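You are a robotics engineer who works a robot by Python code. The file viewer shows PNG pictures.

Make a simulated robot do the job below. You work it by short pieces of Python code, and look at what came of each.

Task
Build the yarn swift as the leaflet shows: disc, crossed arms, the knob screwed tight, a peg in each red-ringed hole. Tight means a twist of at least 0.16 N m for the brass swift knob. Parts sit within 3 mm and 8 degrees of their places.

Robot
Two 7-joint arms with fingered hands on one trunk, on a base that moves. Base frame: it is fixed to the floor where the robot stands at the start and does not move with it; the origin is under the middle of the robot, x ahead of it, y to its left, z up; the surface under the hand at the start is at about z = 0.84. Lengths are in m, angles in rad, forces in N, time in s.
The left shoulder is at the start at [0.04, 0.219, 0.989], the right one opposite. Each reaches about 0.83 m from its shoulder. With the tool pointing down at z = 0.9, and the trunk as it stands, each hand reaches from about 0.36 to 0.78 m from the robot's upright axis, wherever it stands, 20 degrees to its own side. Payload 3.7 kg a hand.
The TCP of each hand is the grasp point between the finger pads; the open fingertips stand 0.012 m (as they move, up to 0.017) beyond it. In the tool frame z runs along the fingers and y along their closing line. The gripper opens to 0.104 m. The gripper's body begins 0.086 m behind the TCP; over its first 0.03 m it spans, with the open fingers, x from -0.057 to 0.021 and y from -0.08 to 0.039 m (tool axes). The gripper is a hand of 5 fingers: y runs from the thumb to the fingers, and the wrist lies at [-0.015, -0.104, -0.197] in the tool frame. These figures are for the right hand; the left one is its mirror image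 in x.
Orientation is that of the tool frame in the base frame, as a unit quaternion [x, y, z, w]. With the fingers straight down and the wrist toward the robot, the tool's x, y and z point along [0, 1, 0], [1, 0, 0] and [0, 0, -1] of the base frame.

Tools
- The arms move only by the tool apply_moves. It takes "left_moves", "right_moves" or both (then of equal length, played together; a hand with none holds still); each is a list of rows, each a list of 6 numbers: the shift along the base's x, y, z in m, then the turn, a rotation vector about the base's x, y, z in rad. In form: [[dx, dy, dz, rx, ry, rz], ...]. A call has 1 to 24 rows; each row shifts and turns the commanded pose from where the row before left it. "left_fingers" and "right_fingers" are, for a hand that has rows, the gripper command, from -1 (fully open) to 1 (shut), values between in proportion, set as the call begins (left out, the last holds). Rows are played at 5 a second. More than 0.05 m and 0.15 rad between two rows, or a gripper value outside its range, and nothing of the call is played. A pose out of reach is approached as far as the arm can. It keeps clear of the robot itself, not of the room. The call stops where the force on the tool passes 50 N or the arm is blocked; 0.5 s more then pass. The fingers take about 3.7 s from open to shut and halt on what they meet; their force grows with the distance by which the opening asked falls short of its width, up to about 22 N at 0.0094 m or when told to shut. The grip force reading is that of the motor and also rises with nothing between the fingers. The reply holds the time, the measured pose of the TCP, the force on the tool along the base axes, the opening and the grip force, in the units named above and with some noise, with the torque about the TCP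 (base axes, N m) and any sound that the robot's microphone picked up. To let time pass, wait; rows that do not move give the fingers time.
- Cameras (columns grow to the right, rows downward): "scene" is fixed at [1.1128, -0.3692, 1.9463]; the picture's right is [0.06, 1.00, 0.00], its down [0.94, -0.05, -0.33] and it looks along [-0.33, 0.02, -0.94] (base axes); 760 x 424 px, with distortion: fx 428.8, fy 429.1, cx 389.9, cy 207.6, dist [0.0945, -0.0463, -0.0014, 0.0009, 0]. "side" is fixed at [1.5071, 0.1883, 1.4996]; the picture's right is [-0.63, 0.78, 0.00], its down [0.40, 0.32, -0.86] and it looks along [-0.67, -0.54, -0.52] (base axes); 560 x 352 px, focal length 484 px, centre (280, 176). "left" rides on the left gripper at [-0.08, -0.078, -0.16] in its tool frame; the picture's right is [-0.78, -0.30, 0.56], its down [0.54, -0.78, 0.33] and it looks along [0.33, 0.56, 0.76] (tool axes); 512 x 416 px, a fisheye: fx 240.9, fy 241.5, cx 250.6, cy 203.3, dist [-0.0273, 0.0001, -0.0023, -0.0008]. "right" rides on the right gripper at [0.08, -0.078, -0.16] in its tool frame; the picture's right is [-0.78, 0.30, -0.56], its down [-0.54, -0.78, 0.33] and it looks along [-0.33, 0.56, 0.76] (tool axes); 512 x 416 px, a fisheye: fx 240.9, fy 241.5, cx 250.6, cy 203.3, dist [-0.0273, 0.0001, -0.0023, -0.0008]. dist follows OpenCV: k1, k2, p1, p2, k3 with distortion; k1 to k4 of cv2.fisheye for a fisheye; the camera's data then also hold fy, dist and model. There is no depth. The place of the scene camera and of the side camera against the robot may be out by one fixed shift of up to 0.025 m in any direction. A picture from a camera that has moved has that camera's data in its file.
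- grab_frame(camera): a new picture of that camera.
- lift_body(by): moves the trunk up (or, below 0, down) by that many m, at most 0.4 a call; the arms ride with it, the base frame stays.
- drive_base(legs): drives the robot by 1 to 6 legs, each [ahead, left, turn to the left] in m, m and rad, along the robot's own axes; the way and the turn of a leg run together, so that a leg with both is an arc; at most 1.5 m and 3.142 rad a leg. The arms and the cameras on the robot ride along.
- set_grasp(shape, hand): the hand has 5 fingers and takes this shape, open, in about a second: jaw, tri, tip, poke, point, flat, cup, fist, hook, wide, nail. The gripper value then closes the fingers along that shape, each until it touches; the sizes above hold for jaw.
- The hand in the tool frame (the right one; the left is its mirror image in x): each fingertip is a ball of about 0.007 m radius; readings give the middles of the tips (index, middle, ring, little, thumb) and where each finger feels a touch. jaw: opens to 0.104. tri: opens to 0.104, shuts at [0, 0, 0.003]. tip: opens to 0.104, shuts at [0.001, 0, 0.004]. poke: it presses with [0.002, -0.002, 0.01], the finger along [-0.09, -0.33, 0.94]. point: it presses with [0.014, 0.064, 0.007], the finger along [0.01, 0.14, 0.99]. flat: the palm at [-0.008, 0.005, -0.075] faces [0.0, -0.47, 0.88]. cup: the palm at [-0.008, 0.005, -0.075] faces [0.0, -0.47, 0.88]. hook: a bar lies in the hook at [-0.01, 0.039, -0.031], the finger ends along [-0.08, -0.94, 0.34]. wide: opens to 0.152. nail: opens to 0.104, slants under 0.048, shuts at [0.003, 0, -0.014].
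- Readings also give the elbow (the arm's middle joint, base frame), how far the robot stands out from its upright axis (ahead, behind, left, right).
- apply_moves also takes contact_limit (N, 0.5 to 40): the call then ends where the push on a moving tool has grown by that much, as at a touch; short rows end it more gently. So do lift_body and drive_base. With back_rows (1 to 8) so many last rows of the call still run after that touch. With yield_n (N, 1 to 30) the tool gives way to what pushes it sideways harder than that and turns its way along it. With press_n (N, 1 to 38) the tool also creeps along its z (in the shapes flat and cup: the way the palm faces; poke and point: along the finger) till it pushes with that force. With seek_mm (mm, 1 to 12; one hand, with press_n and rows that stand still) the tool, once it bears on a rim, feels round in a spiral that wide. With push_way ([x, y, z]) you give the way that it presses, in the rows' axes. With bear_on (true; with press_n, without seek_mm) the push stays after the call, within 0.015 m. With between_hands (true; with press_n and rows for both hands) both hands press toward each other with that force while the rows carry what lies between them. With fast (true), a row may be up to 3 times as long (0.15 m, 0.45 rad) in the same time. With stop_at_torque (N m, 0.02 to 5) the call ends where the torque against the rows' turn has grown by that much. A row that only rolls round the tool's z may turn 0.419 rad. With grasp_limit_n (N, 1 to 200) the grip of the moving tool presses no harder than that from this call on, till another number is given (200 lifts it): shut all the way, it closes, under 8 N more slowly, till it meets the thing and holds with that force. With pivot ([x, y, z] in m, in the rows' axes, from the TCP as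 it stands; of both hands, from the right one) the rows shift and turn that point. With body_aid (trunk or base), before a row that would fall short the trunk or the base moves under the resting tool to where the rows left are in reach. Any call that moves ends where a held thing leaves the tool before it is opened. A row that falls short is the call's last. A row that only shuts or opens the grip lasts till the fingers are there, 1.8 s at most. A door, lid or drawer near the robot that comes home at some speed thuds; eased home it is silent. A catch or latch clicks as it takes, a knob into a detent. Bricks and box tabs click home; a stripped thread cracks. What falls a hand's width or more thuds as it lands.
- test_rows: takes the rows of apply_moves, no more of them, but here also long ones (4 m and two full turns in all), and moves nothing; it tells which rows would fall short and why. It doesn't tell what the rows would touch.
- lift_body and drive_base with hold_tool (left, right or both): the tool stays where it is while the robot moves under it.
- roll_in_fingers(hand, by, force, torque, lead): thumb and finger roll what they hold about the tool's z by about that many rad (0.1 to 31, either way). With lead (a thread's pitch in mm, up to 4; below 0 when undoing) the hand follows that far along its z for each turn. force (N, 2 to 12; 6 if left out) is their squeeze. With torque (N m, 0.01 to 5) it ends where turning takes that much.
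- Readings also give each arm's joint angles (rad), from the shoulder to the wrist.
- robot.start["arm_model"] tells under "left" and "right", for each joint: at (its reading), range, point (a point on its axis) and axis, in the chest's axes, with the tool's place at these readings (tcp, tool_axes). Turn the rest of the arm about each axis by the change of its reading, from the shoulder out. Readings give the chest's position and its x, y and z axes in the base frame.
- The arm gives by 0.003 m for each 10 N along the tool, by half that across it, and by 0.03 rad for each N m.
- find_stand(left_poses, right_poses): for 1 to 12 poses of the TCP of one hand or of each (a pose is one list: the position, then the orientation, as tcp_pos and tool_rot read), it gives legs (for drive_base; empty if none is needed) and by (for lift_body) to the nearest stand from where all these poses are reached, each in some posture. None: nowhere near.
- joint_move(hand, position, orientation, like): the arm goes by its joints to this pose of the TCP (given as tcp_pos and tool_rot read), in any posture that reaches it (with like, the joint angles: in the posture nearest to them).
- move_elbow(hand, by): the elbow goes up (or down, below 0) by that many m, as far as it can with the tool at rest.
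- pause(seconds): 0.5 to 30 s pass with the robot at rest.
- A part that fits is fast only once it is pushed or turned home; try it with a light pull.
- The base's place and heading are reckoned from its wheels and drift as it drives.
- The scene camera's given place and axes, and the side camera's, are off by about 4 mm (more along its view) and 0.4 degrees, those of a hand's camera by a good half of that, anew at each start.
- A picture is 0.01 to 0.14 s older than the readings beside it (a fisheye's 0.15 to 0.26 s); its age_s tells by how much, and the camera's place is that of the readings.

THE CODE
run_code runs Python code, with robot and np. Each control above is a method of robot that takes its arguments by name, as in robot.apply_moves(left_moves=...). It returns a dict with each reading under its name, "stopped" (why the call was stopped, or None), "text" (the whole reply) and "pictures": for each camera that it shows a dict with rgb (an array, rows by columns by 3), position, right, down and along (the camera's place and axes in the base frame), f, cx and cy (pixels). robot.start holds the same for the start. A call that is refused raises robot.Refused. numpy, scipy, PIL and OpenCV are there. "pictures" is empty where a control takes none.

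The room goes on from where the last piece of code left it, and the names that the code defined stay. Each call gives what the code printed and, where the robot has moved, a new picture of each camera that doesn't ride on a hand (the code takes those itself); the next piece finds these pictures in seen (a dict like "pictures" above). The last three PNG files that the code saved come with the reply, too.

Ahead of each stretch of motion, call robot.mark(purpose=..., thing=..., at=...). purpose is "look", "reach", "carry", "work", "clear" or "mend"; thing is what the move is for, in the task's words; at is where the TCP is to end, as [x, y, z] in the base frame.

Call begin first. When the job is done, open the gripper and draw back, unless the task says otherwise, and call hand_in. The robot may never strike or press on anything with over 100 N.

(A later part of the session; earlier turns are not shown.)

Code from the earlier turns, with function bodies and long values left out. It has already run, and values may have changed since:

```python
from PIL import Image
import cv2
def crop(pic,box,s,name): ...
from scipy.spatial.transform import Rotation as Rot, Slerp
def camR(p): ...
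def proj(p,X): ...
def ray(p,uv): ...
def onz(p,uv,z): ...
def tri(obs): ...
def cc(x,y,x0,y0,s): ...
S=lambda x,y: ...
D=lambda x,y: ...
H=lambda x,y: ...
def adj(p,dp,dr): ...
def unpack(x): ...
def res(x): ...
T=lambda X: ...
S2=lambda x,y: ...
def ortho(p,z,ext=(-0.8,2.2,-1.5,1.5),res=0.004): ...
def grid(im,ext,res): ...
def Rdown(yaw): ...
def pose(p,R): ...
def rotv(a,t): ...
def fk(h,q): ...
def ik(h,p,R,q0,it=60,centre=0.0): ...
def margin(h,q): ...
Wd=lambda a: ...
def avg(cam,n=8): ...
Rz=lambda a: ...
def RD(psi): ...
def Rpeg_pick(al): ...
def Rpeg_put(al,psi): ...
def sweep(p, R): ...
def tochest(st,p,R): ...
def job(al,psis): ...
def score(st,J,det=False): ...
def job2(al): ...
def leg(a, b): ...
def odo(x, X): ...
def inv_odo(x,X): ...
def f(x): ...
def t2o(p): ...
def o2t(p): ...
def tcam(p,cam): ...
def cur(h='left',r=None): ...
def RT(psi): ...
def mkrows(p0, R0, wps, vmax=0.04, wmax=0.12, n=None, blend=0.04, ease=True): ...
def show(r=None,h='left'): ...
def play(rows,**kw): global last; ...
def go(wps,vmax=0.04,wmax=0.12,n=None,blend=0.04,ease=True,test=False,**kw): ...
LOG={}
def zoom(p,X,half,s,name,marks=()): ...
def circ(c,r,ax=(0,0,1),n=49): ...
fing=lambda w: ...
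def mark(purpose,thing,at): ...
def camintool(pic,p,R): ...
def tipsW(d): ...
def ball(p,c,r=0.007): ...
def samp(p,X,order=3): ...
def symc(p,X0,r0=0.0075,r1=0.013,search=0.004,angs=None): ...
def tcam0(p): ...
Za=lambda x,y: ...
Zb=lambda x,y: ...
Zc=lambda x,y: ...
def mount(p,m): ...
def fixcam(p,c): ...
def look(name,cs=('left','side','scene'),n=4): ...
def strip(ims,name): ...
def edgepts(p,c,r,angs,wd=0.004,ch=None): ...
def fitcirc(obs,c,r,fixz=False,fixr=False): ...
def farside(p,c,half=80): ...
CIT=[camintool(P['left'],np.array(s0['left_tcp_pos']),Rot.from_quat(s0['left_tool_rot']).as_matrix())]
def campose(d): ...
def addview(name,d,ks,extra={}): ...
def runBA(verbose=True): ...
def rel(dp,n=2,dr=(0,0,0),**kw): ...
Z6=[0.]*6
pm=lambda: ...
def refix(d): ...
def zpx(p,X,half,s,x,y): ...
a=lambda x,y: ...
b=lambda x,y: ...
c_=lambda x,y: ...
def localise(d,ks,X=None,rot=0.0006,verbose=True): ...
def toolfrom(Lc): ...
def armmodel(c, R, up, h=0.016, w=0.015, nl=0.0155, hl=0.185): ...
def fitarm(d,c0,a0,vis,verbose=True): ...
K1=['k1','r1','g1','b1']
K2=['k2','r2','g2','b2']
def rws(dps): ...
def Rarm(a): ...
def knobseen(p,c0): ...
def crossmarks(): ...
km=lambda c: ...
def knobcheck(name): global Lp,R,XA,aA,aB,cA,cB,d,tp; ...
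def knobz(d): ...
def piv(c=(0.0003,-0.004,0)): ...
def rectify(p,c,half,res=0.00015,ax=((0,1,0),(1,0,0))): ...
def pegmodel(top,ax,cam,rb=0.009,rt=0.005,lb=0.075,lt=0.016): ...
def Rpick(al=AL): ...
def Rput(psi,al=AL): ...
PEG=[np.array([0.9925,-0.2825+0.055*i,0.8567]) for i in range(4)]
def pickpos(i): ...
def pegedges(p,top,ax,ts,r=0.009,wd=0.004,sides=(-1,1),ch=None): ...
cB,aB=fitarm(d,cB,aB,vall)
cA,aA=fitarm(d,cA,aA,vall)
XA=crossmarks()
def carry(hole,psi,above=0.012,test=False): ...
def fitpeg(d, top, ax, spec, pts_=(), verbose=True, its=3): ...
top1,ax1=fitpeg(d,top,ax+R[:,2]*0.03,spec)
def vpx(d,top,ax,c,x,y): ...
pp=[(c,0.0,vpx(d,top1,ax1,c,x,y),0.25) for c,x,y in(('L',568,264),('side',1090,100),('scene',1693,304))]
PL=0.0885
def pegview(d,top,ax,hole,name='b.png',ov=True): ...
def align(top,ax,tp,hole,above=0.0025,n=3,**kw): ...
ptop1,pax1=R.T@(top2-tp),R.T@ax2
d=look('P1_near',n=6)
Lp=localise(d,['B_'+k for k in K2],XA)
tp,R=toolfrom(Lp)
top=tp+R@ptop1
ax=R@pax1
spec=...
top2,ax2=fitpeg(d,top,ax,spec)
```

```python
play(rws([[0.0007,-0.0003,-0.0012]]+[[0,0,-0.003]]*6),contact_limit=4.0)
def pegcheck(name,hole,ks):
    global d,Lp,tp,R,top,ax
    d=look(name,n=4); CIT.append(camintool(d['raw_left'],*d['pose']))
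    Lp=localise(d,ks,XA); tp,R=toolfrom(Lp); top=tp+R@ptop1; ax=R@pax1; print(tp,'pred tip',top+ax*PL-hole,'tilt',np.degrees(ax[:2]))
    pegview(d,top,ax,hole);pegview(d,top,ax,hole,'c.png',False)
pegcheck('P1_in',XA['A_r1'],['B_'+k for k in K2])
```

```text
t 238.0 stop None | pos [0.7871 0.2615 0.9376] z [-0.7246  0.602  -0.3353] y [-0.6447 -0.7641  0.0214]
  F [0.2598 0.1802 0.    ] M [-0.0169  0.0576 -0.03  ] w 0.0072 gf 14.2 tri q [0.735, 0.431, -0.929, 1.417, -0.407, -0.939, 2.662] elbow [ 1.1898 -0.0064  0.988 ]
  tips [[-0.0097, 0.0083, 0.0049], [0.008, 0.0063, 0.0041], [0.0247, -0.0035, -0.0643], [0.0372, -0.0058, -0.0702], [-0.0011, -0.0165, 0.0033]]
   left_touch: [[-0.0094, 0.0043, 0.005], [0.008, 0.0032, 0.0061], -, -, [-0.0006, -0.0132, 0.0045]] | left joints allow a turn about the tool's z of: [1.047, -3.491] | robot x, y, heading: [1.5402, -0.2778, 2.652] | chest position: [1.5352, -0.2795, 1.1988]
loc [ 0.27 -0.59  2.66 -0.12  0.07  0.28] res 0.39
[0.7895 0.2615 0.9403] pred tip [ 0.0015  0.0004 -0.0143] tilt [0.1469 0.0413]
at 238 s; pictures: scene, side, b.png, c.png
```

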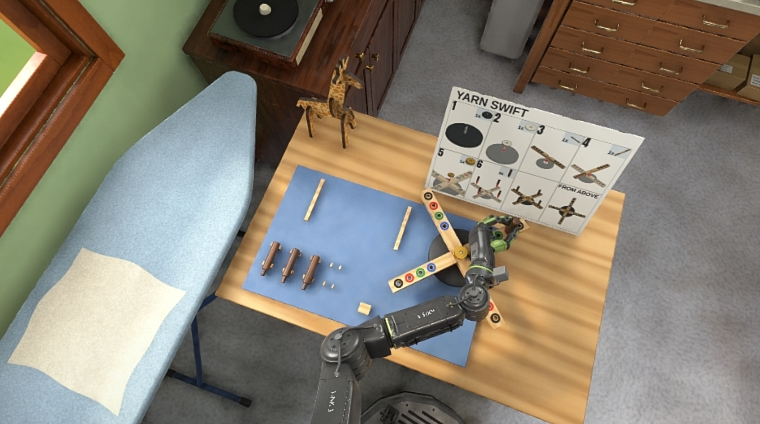

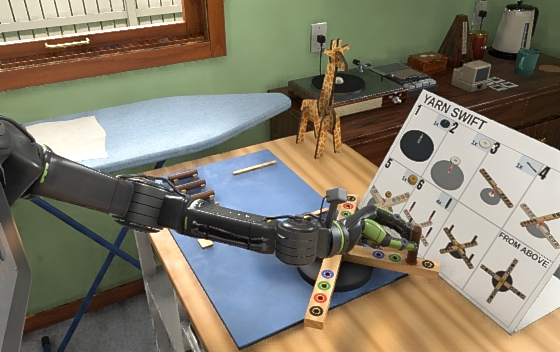

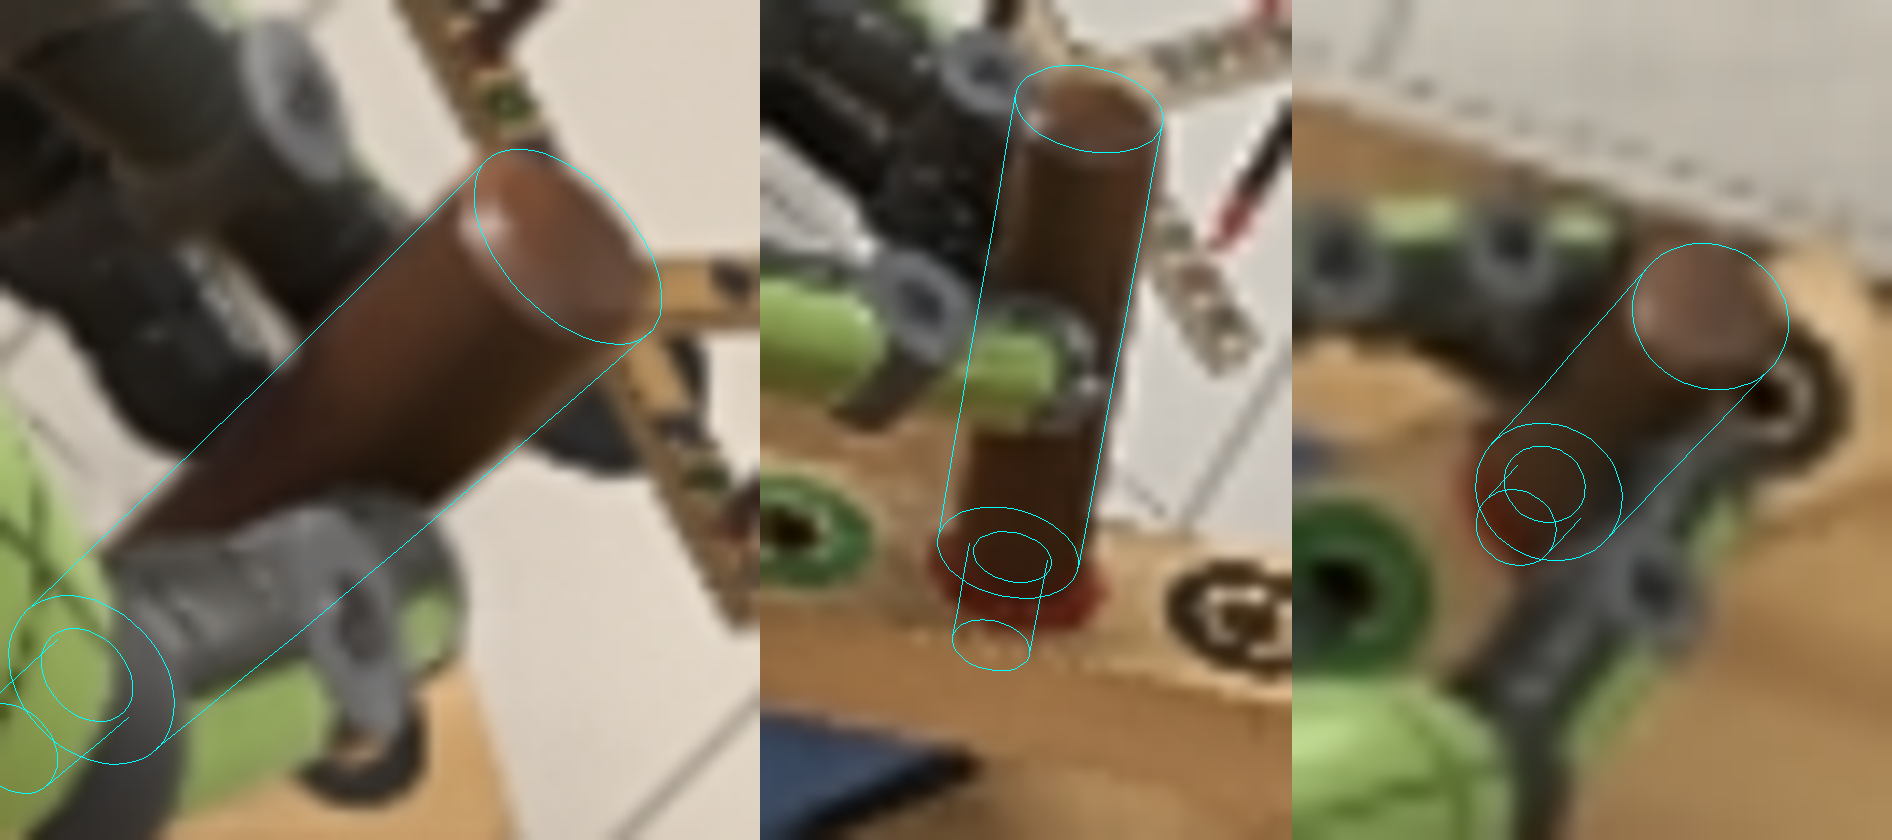

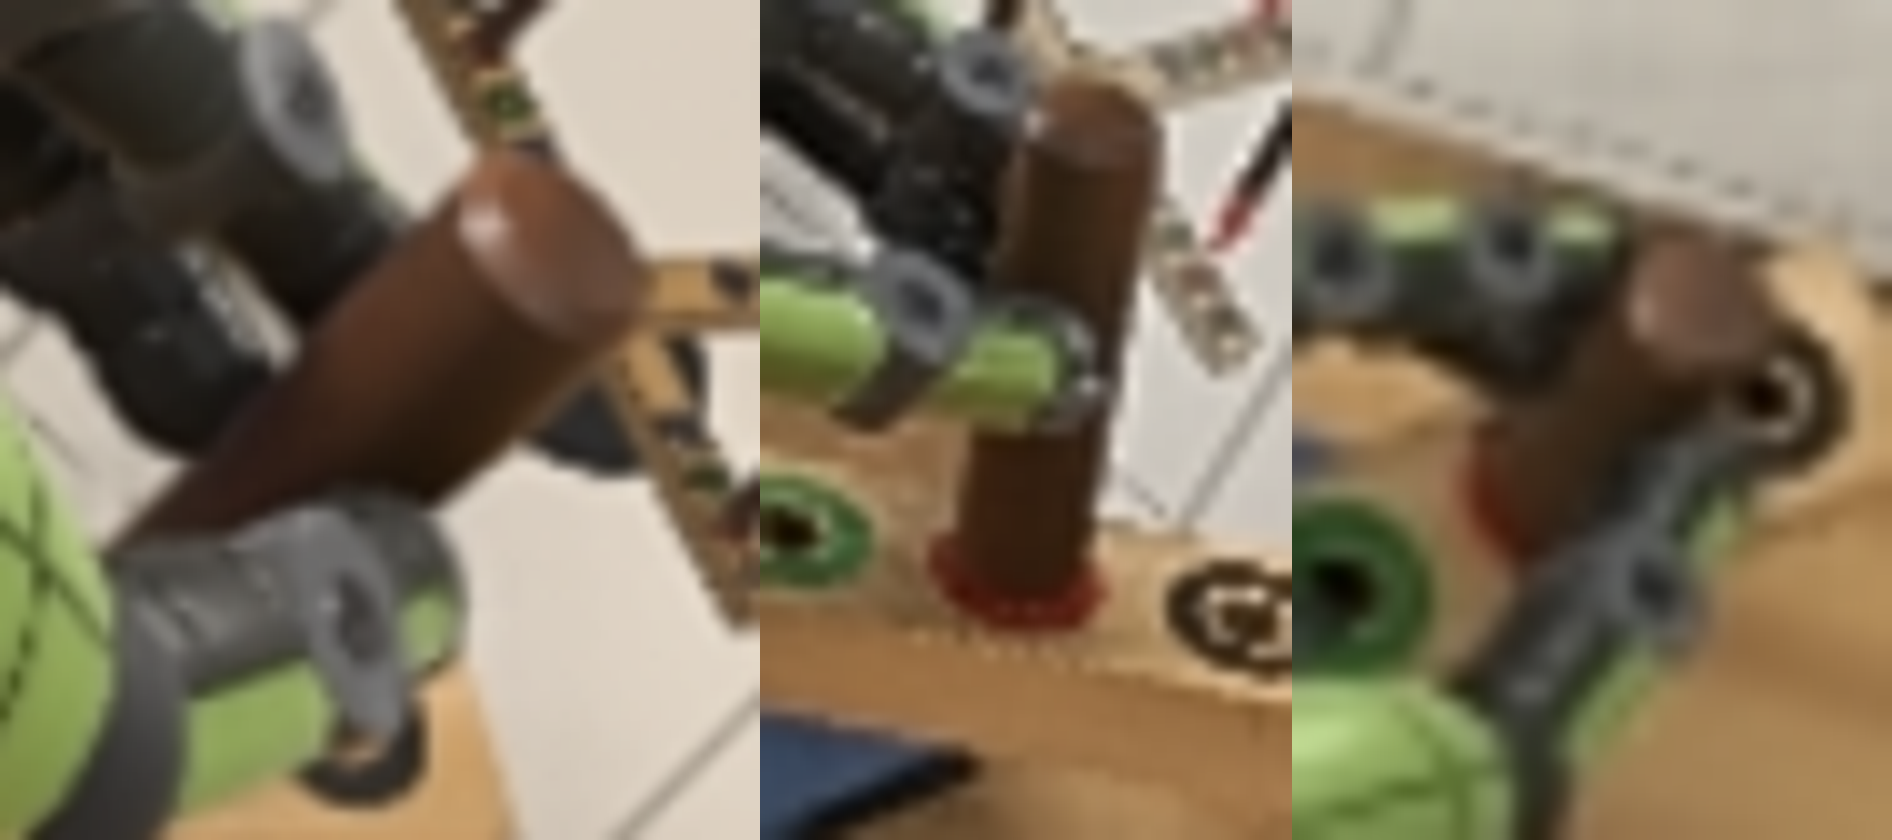

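```python
mark('work','peg',cur()[0]-[0,0,0.003])
play(rws([[0,0,-0.001]]*6),contact_limit=7.0)
d=look('P1_home',n=4)
cB2,aB2=fitarm(d,cB,aB,{'side':K1[:3],'scene':K2+['k1']}); cA2,aA2=fitarm(d,cA,aA,{'side':['k1','g1'],'scene':K2})
d['L']=d['left']; pegview(d,top,ax,XA['A_r1'],'c.png',False)
```

```text
t 239.7 stop None | pos [0.7871 0.2619 0.9318] z [-0.7246  0.602  -0.3353] y [-0.6447 -0.7641  0.0214]
  F [-1.498   2.2707  2.1   ] M [-0.0344  0.0108  0.    ] w 0.0074 gf 14.3 tri q [0.726, 0.426, -0.927, 1.401, -0.424, -0.929, 2.676] elbow [ 1.1934 -0.0046  0.9862]
  tips [[-0.0097, 0.0083, 0.0049], [0.0093, 0.0065, 0.0038], [0.0247, -0.0035, -0.0643], [0.0372, -0.0058, -0.0702], [-0.0011, -0.0165, 0.0033]]
   left_touch: [[-0.0084, 0.0052, 0.0048], [0.0074, 0.0021, 0.0065], -, -, [-0.0007, -0.0121, 0.005]] | left joints allow a turn about the tool's z of: [1.047, -3.491] | robot x, y, heading: [1.5402, -0.2778, 2.652] | chest position: [1.5353, -0.2791, 1.1988]
arm centre [0.8807 0.1696 0.8956] yaw 44.03 pitch -0.29 res 0.1 0.04
arm centre [0.8722 0.1704 0.8673] yaw 132.27 pitch 12.83 res 3.49 1.35
at 240 s; pictures: scene, side, c.png
```

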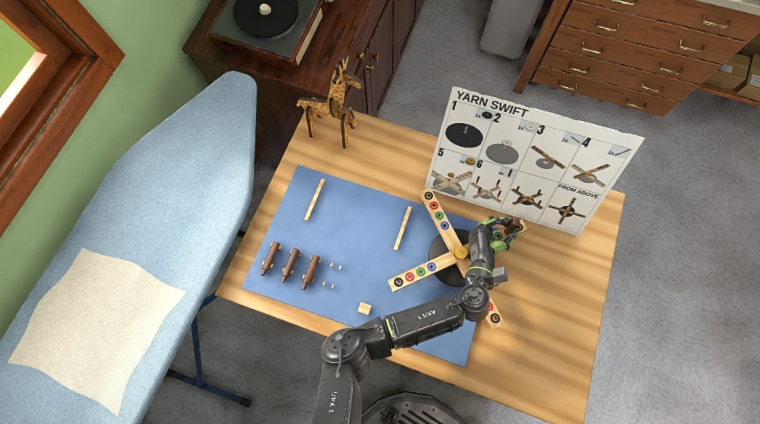

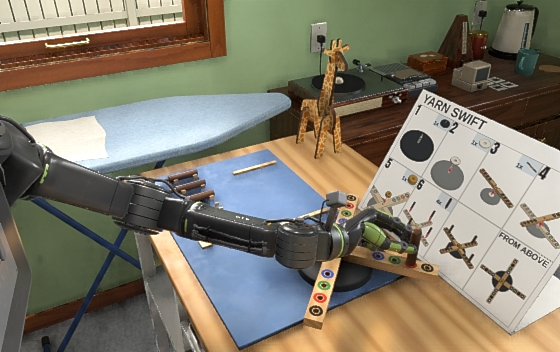

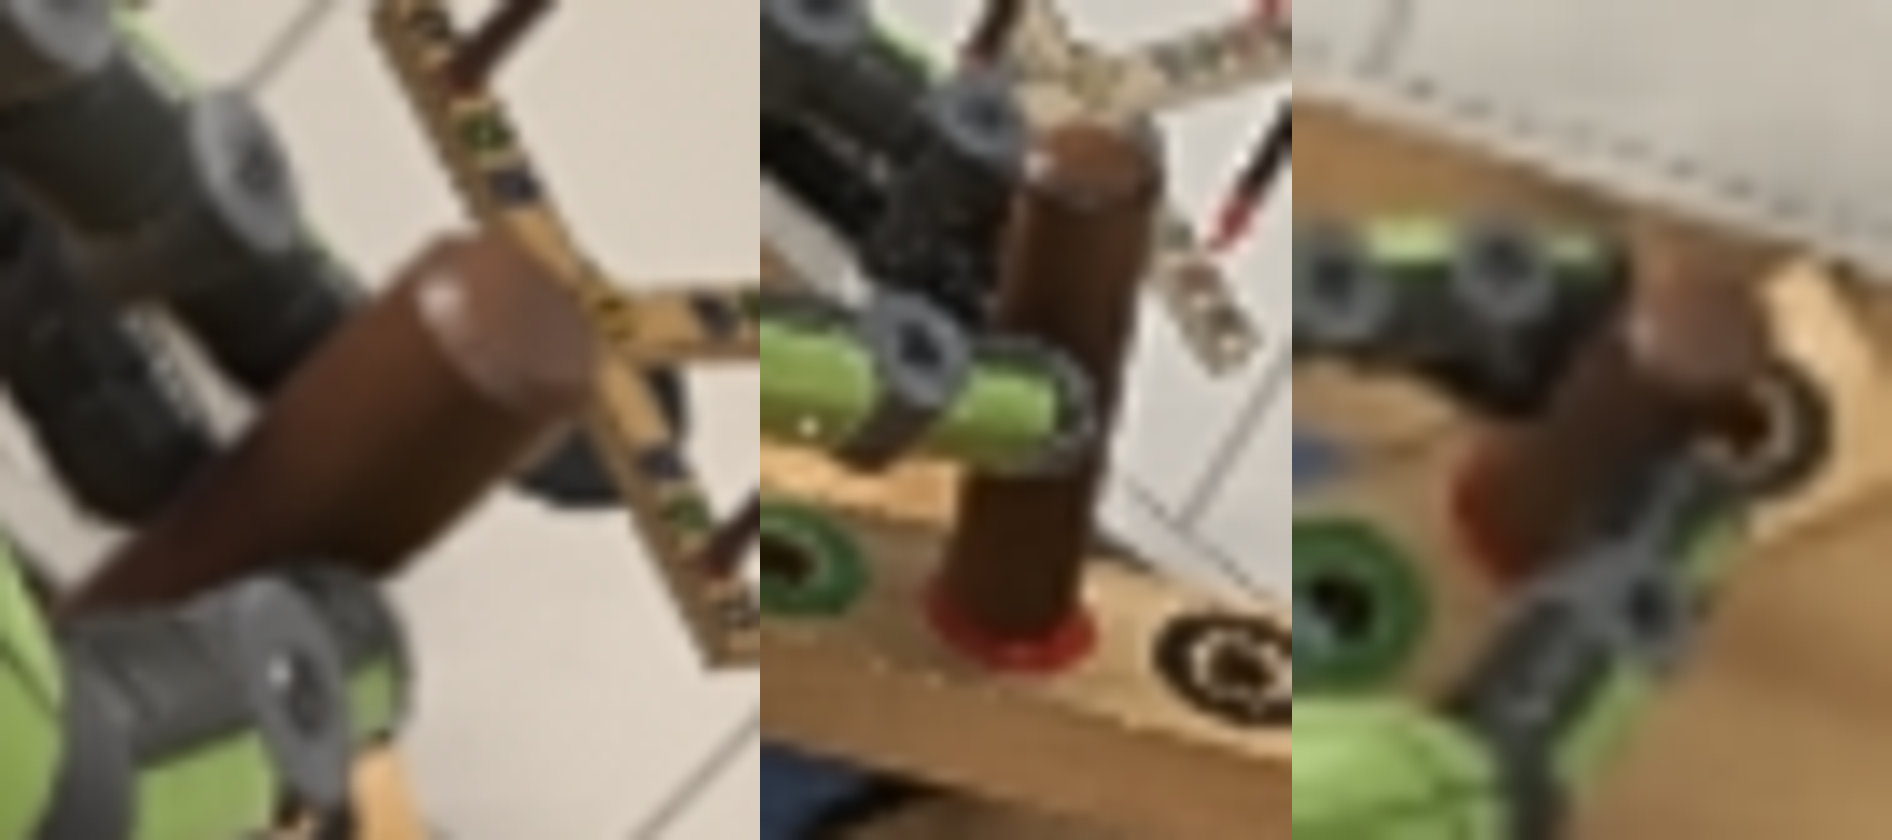

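```python
d=look('P1_home',n=10); d['L']=d['left']
a_=[zoom(LOG[k]['side'],(375,262),(75,36),12,None) for k in('P1_near','P1_home')]
o=Image.new('RGB',(a_[0].width,a_[0].height*2)); o.paste(a_[0],(0,0)); o.paste(a_[1],(0,a_[0].height)); o.save('a.png')
df=lambda c,k1,k2:np.clip(128+3*(LOG[k2][c]['f32']*LOG[k1][c]['f32'][:100].mean()/LOG[k2][c]['f32'][:100].mean()-LOG[k1][c]['f32']),0,255).astype(np.uint8)
strip([zoom({**d['side'],'rgb':df('side','P1_near','P1_home')},(365,268),(80,65),6,None),zoom({**d['scene'],'rgb':df('scene','P1_near','P1_home')},(460,258),(80,75),6,None)],'b.png')
zoom(d['left'],(256,208),(256,208),2.5,'c.png')
```

```text
c.png origin 0 0 scale 2.5
at 240 s; pictures: a.png, b.png, c.png
```

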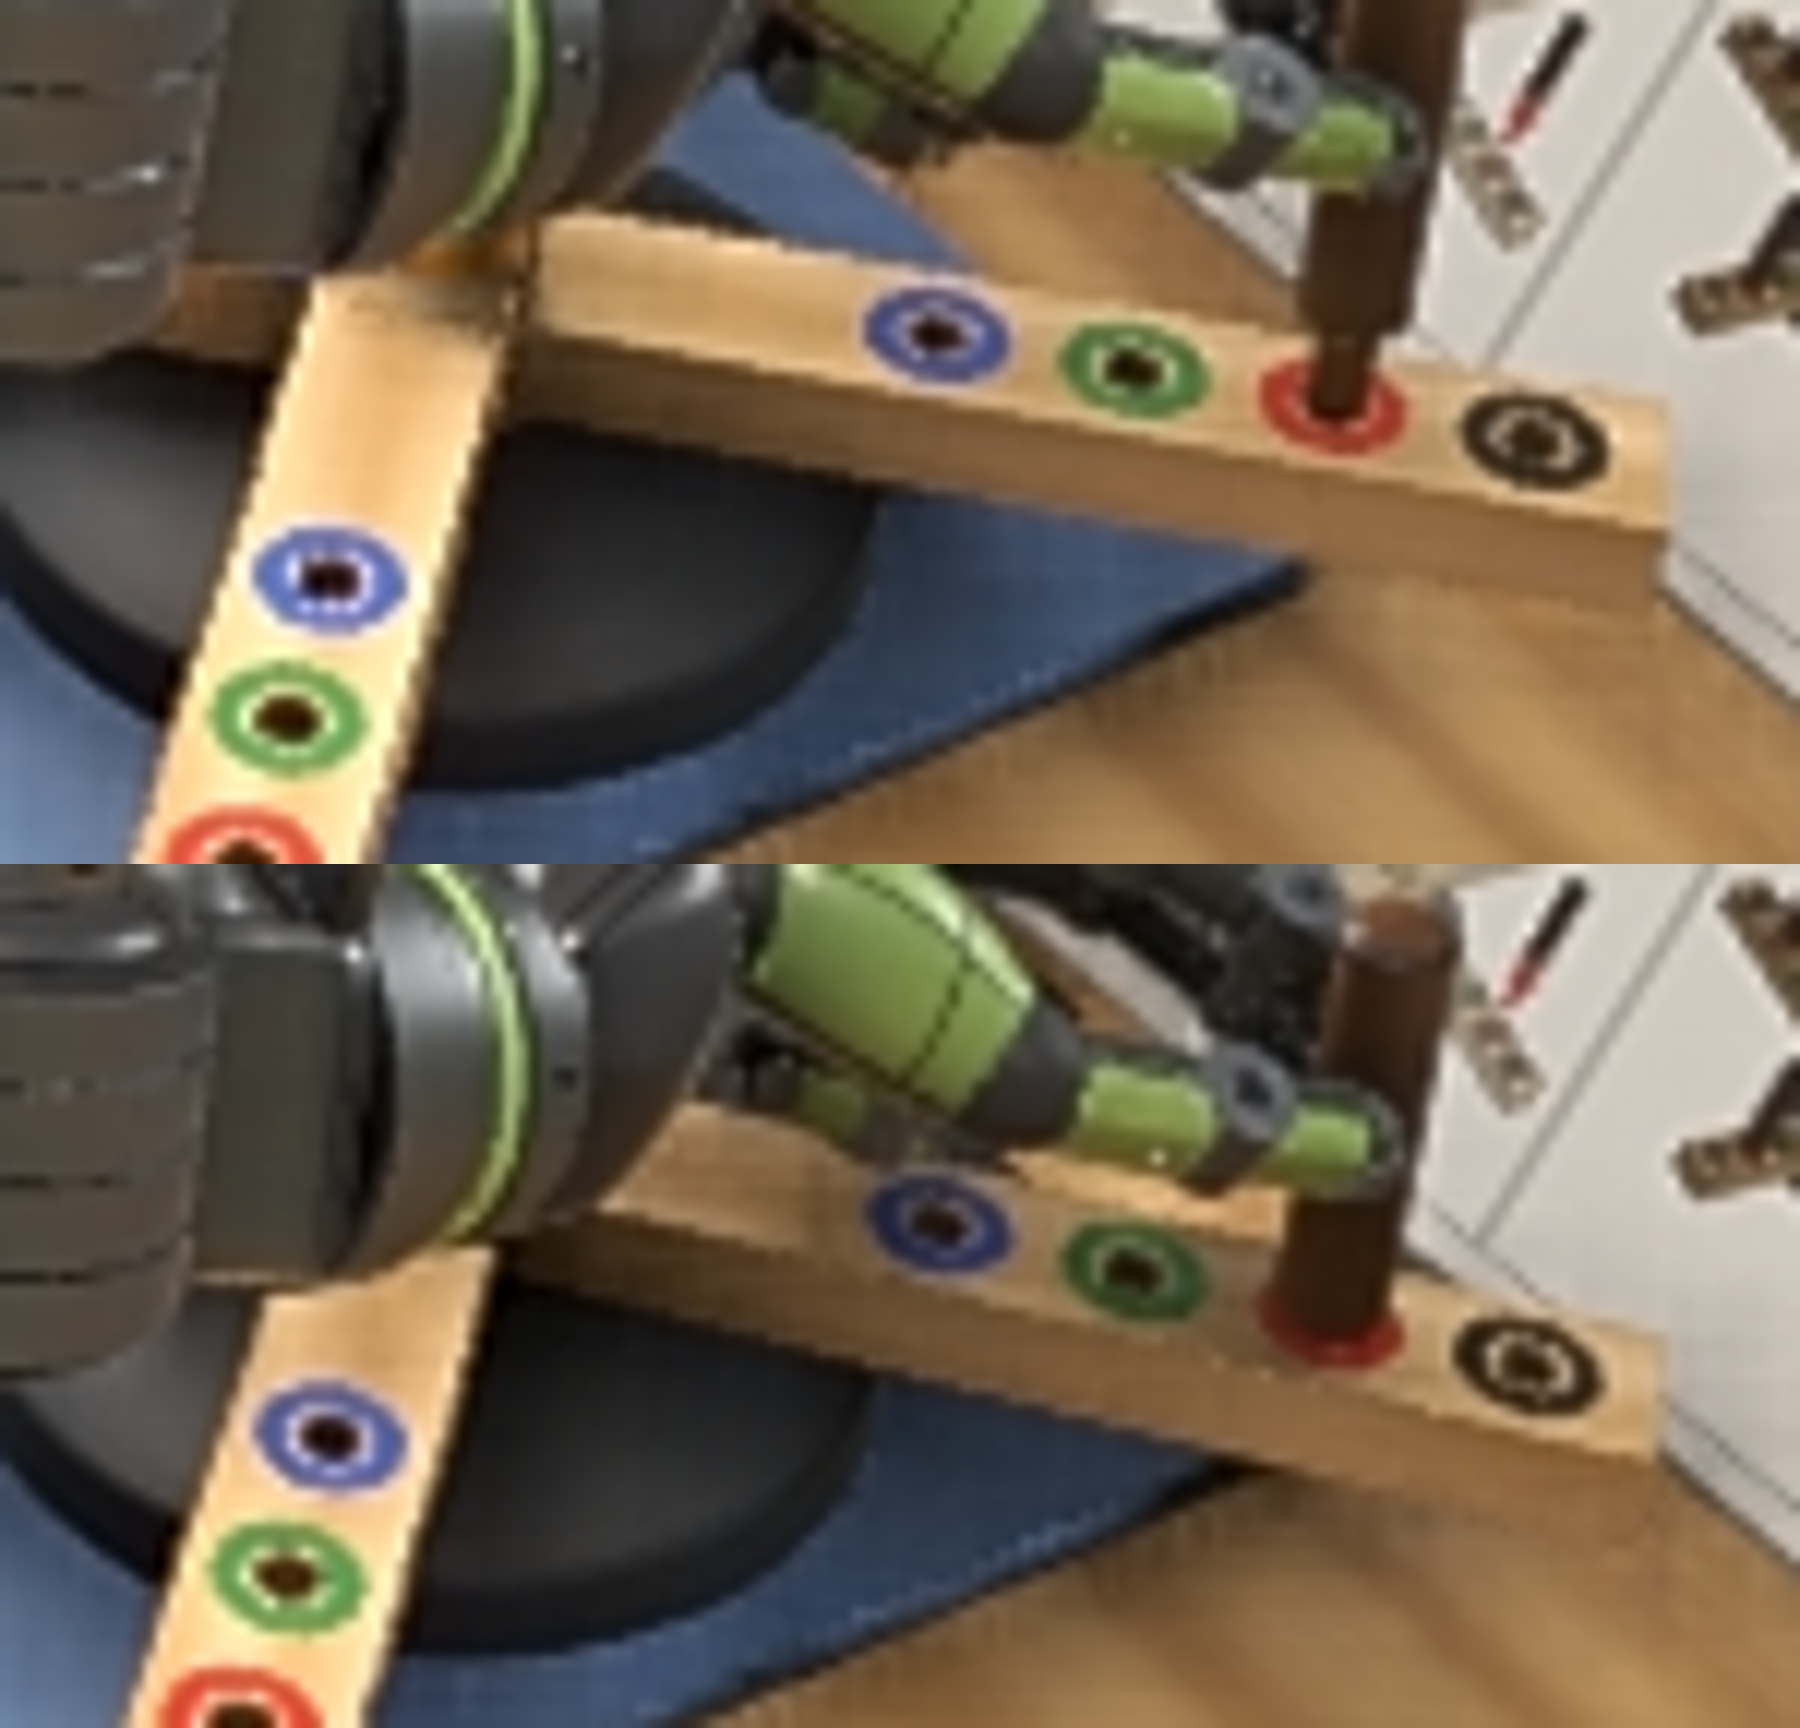

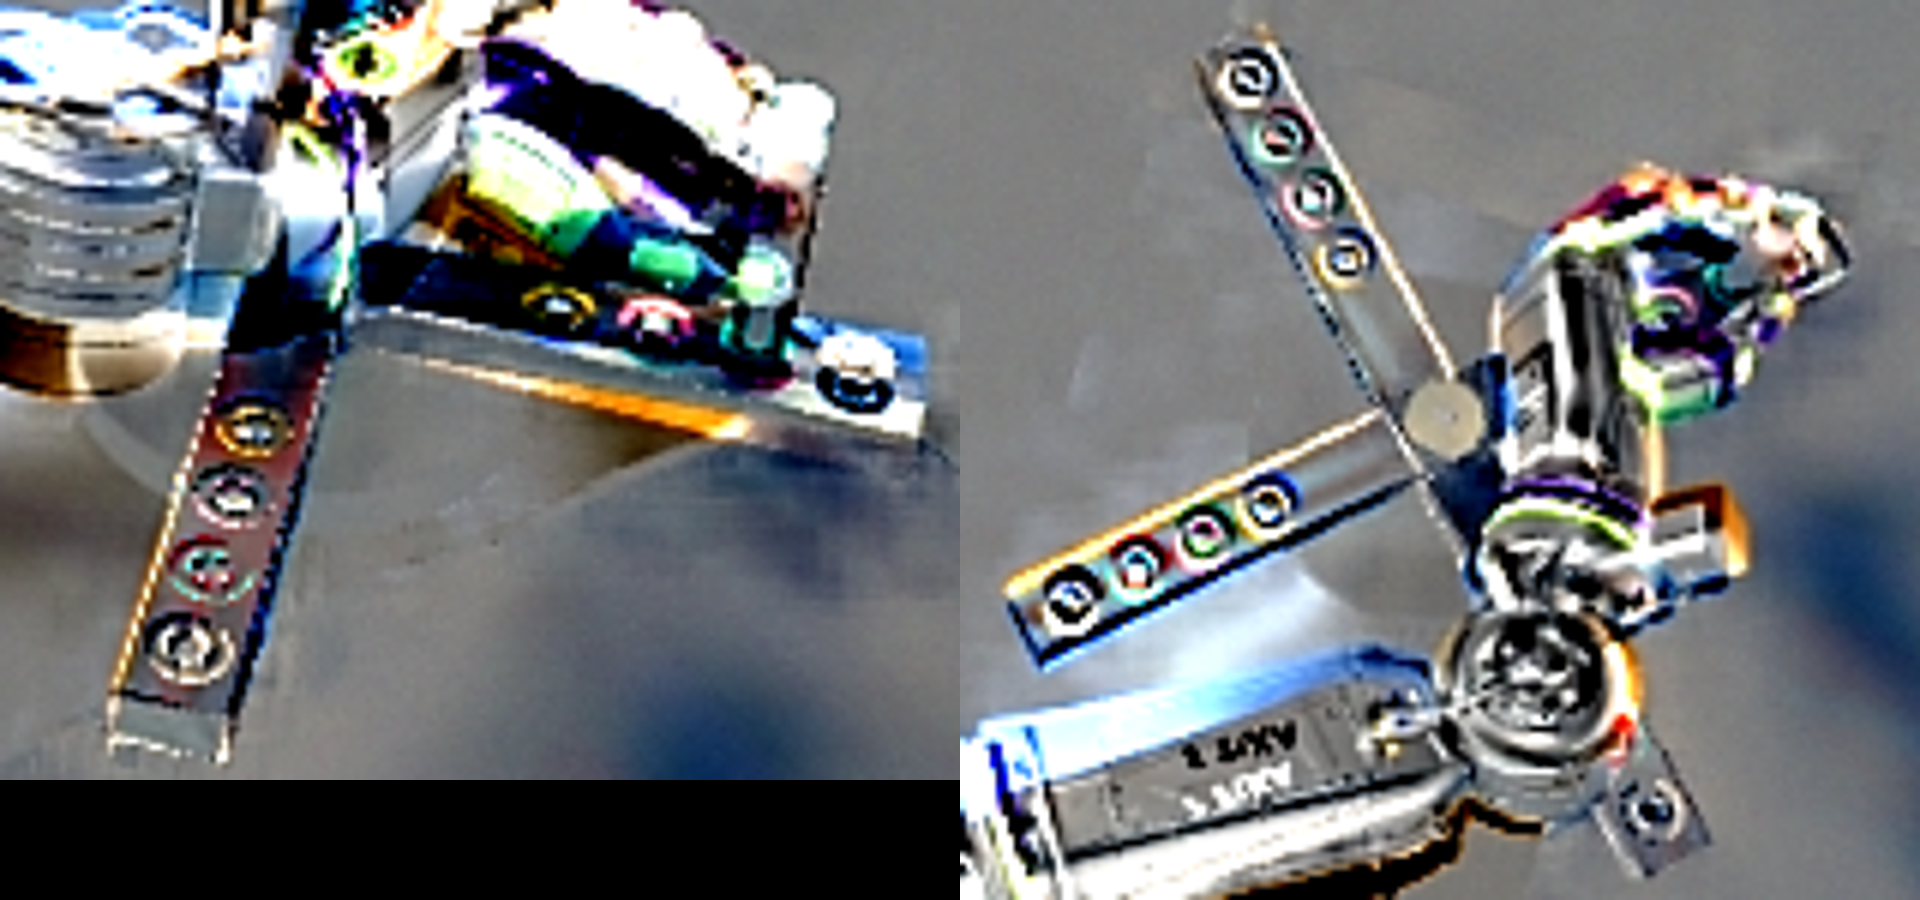

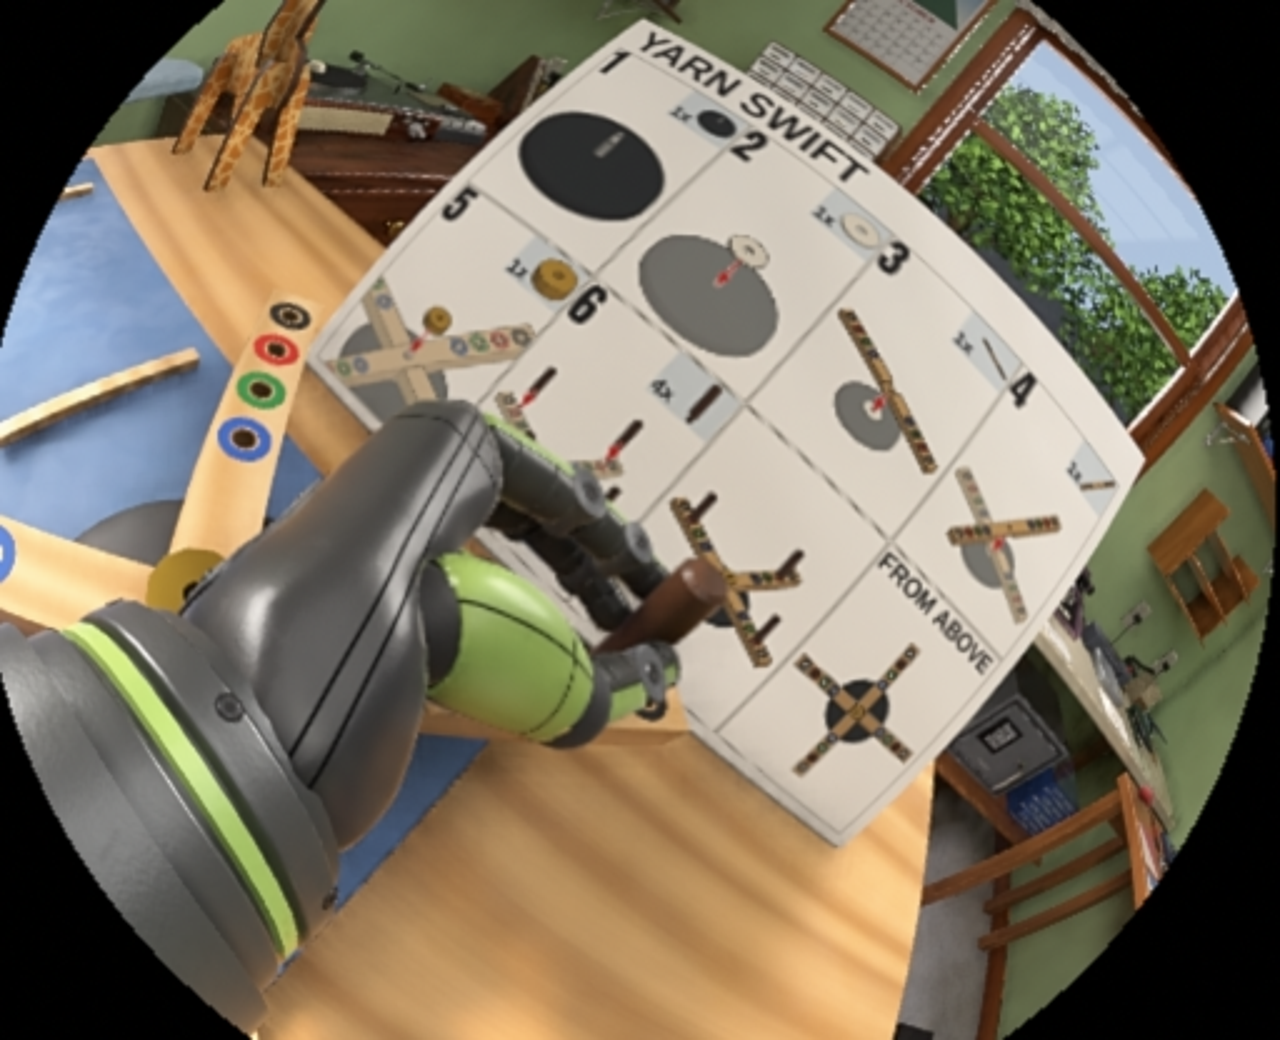

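```python
mark('clear','peg',cur()[0]+[0,0,0.008])
rel([0,0,0.0078],3)
play([Z6],left_fingers=fing(0.034))
d=look('P1_rel',n=6); d['L']=d['left']
hole=symc(d['side'],XA['A_g1'],0.0075,0.013)[0]*0.5+symc(d['side'],XA['A_k1'],0.0075,0.013)[0]*0.5; print(hole,XA['A_r1'])
top=hole+[0,0,0.0725]; ax=np.array([0,0,-1.])
pegview(d,top,ax,hole); pegview(d,top,ax,hole,'c.png',False)
```

```text
t 240.7 stop None | pos [0.7881 0.2604 0.9383] z [-0.7246  0.602  -0.3353] y [-0.6447 -0.7641  0.0214]
  F [0.3231 1.0323 0.4   ] M [ 0.018 -0.026  0.02 ] w 0.0078 gf 14.2 tri q [0.73, 0.431, -0.922, 1.422, -0.407, -0.944, 2.655] elbow [ 1.1925 -0.007   0.9877]
  tips [[-0.0097, 0.0083, 0.0049], [0.0095, 0.0076, 0.0039], [0.0247, -0.0035, -0.0643], [0.0372, -0.0058, -0.0702], [-0.0001, -0.0171, 0.0033]]
   left_touch: [[-0.0096, 0.0051, 0.0051], [0.0069, 0.0027, 0.0068], -, -, [-0.0005, -0.0119, 0.0049]] | left joints allow a turn about the tool's z of: [1.047, -3.491] | robot x, y, heading: [1.5402, -0.2778, 2.652] | chest position: [1.5352, -0.2795, 1.1988]
t 242.2 stop None | pos [0.7885 0.2623 0.9383] z [-0.7246  0.602  -0.3353] y [-0.6447 -0.7641  0.0214]
  F [-0.3675 -0.5243  0.3   ] M [ 0.022 -0.004  0.01 ] w 0.0334 gf 0.1 tri q [0.731, 0.431, -0.922, 1.422, -0.405, -0.942, 2.653] elbow [ 1.1919 -0.0077  0.9877]
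  tips [[-0.0093, 0.0241, 0.0048], [0.0095, 0.0241, 0.004], [0.0256, -0.0065, -0.0562], [0.0365, -0.0073, -0.0636], [-0.0002, -0.025, 0.0028]]
   left_mean force: [0.08, -0.17, 0.02] | left joints allow a turn about the tool's z of: [1.047, -3.491] | robot x, y, heading: [1.5402, -0.2778, 2.652] | chest position: [1.5351, -0.2795, 1.1988]
[0.7834 0.2688 0.8942] [0.7828 0.2685 0.8942]
at 242 s; pictures: scene, side, b.png, c.png
```

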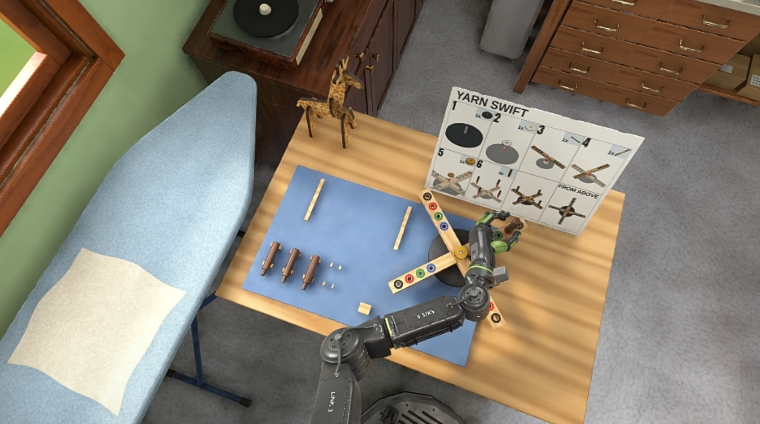

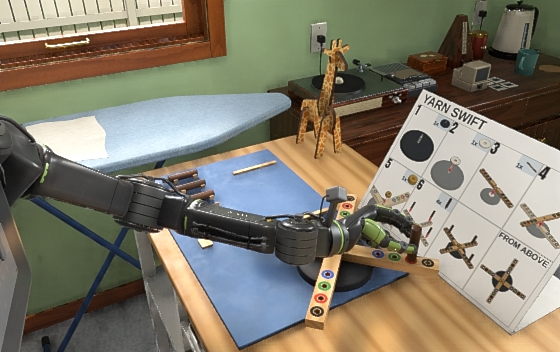

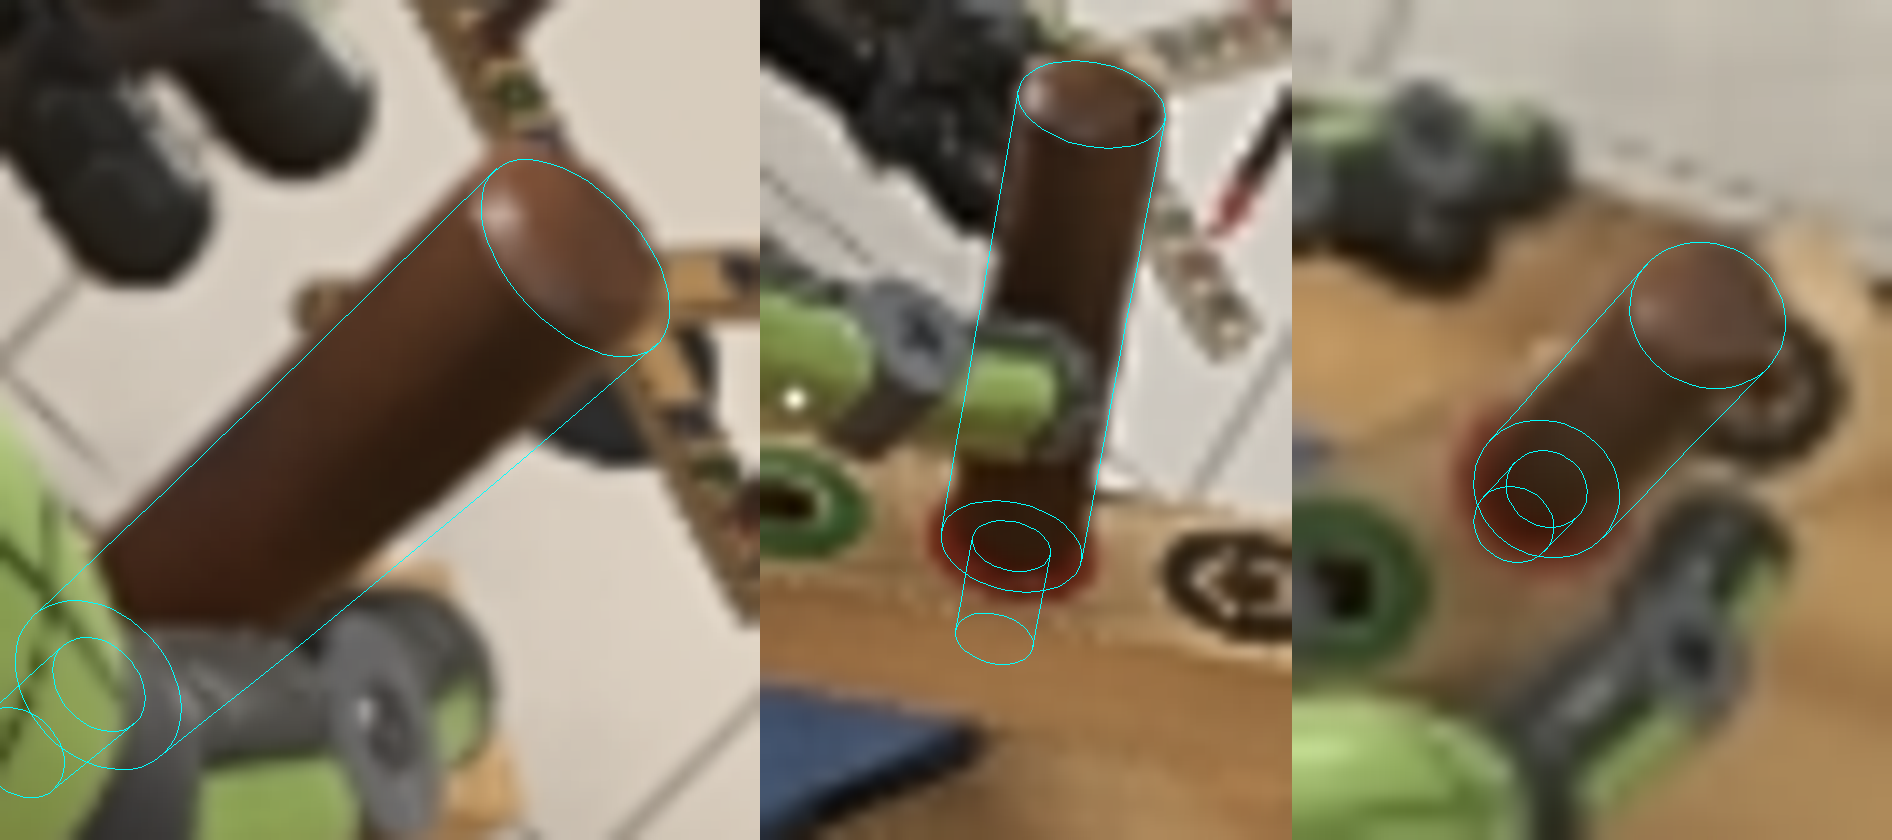

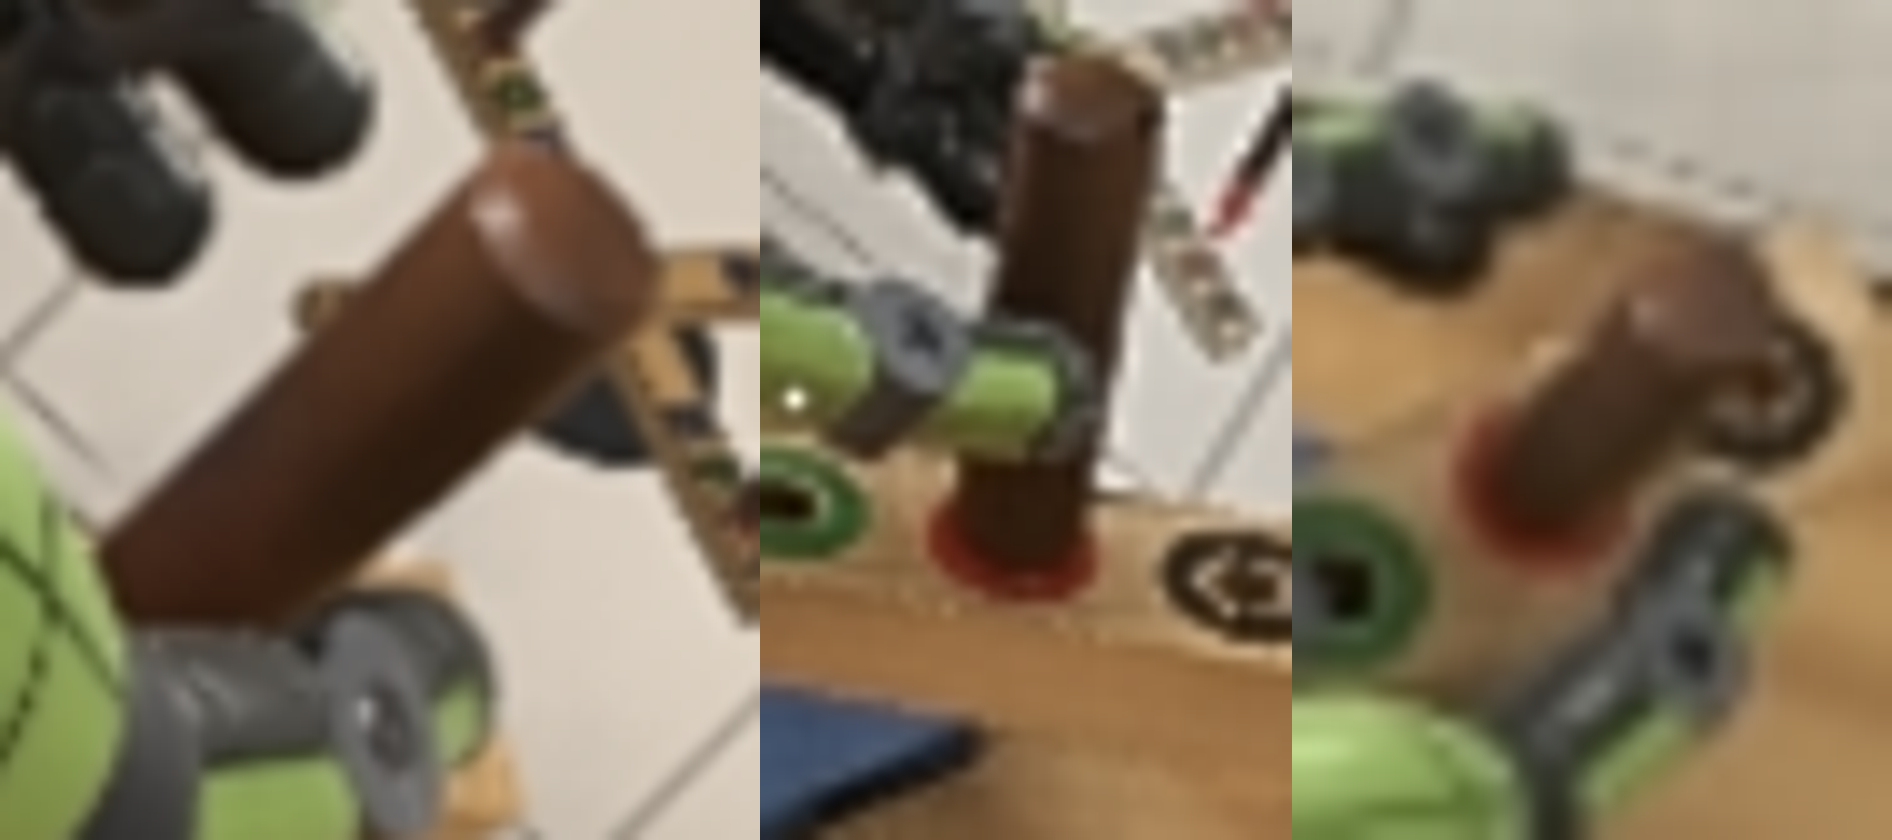

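```python
ims=[]
for nm,i in(('K_lo',1),('K_hi',1),('P1_grip',1)):
    im=rectify(LOG[nm]['left'],PEG[i]+[0.045,0,0],(0.056,0.016),0.00006,((1,0,0),(0,1,0))).copy()
    for t in np.arange(-10,102,2):
        x=int((t/1000+0.011)/0.00006); cv2.line(im,(x,0),(x,40 if t%10==0 else 15),(255,255,0),1); cv2.line(im,(x,im.shape[0]),(x,im.shape[0]-(40 if t%10==0 else 15)),(255,255,0),1)
        if t%10==0: cv2.putText(im,str(t),(x+3,40),0,0.6,(255,255,0),1)
    ims.append(im); print(nm,LOG[nm]['left']['position']-PEG[i])
Image.fromarray(np.vstack(ims)).save('a.png')
```

```text
K_lo [-0.0439  0.0558  0.1868]
K_hi [-0.0438  0.0577  0.2205]
P1_grip [-0.0965  0.1839  0.1328]
at 242 s; pictures: a.png
```

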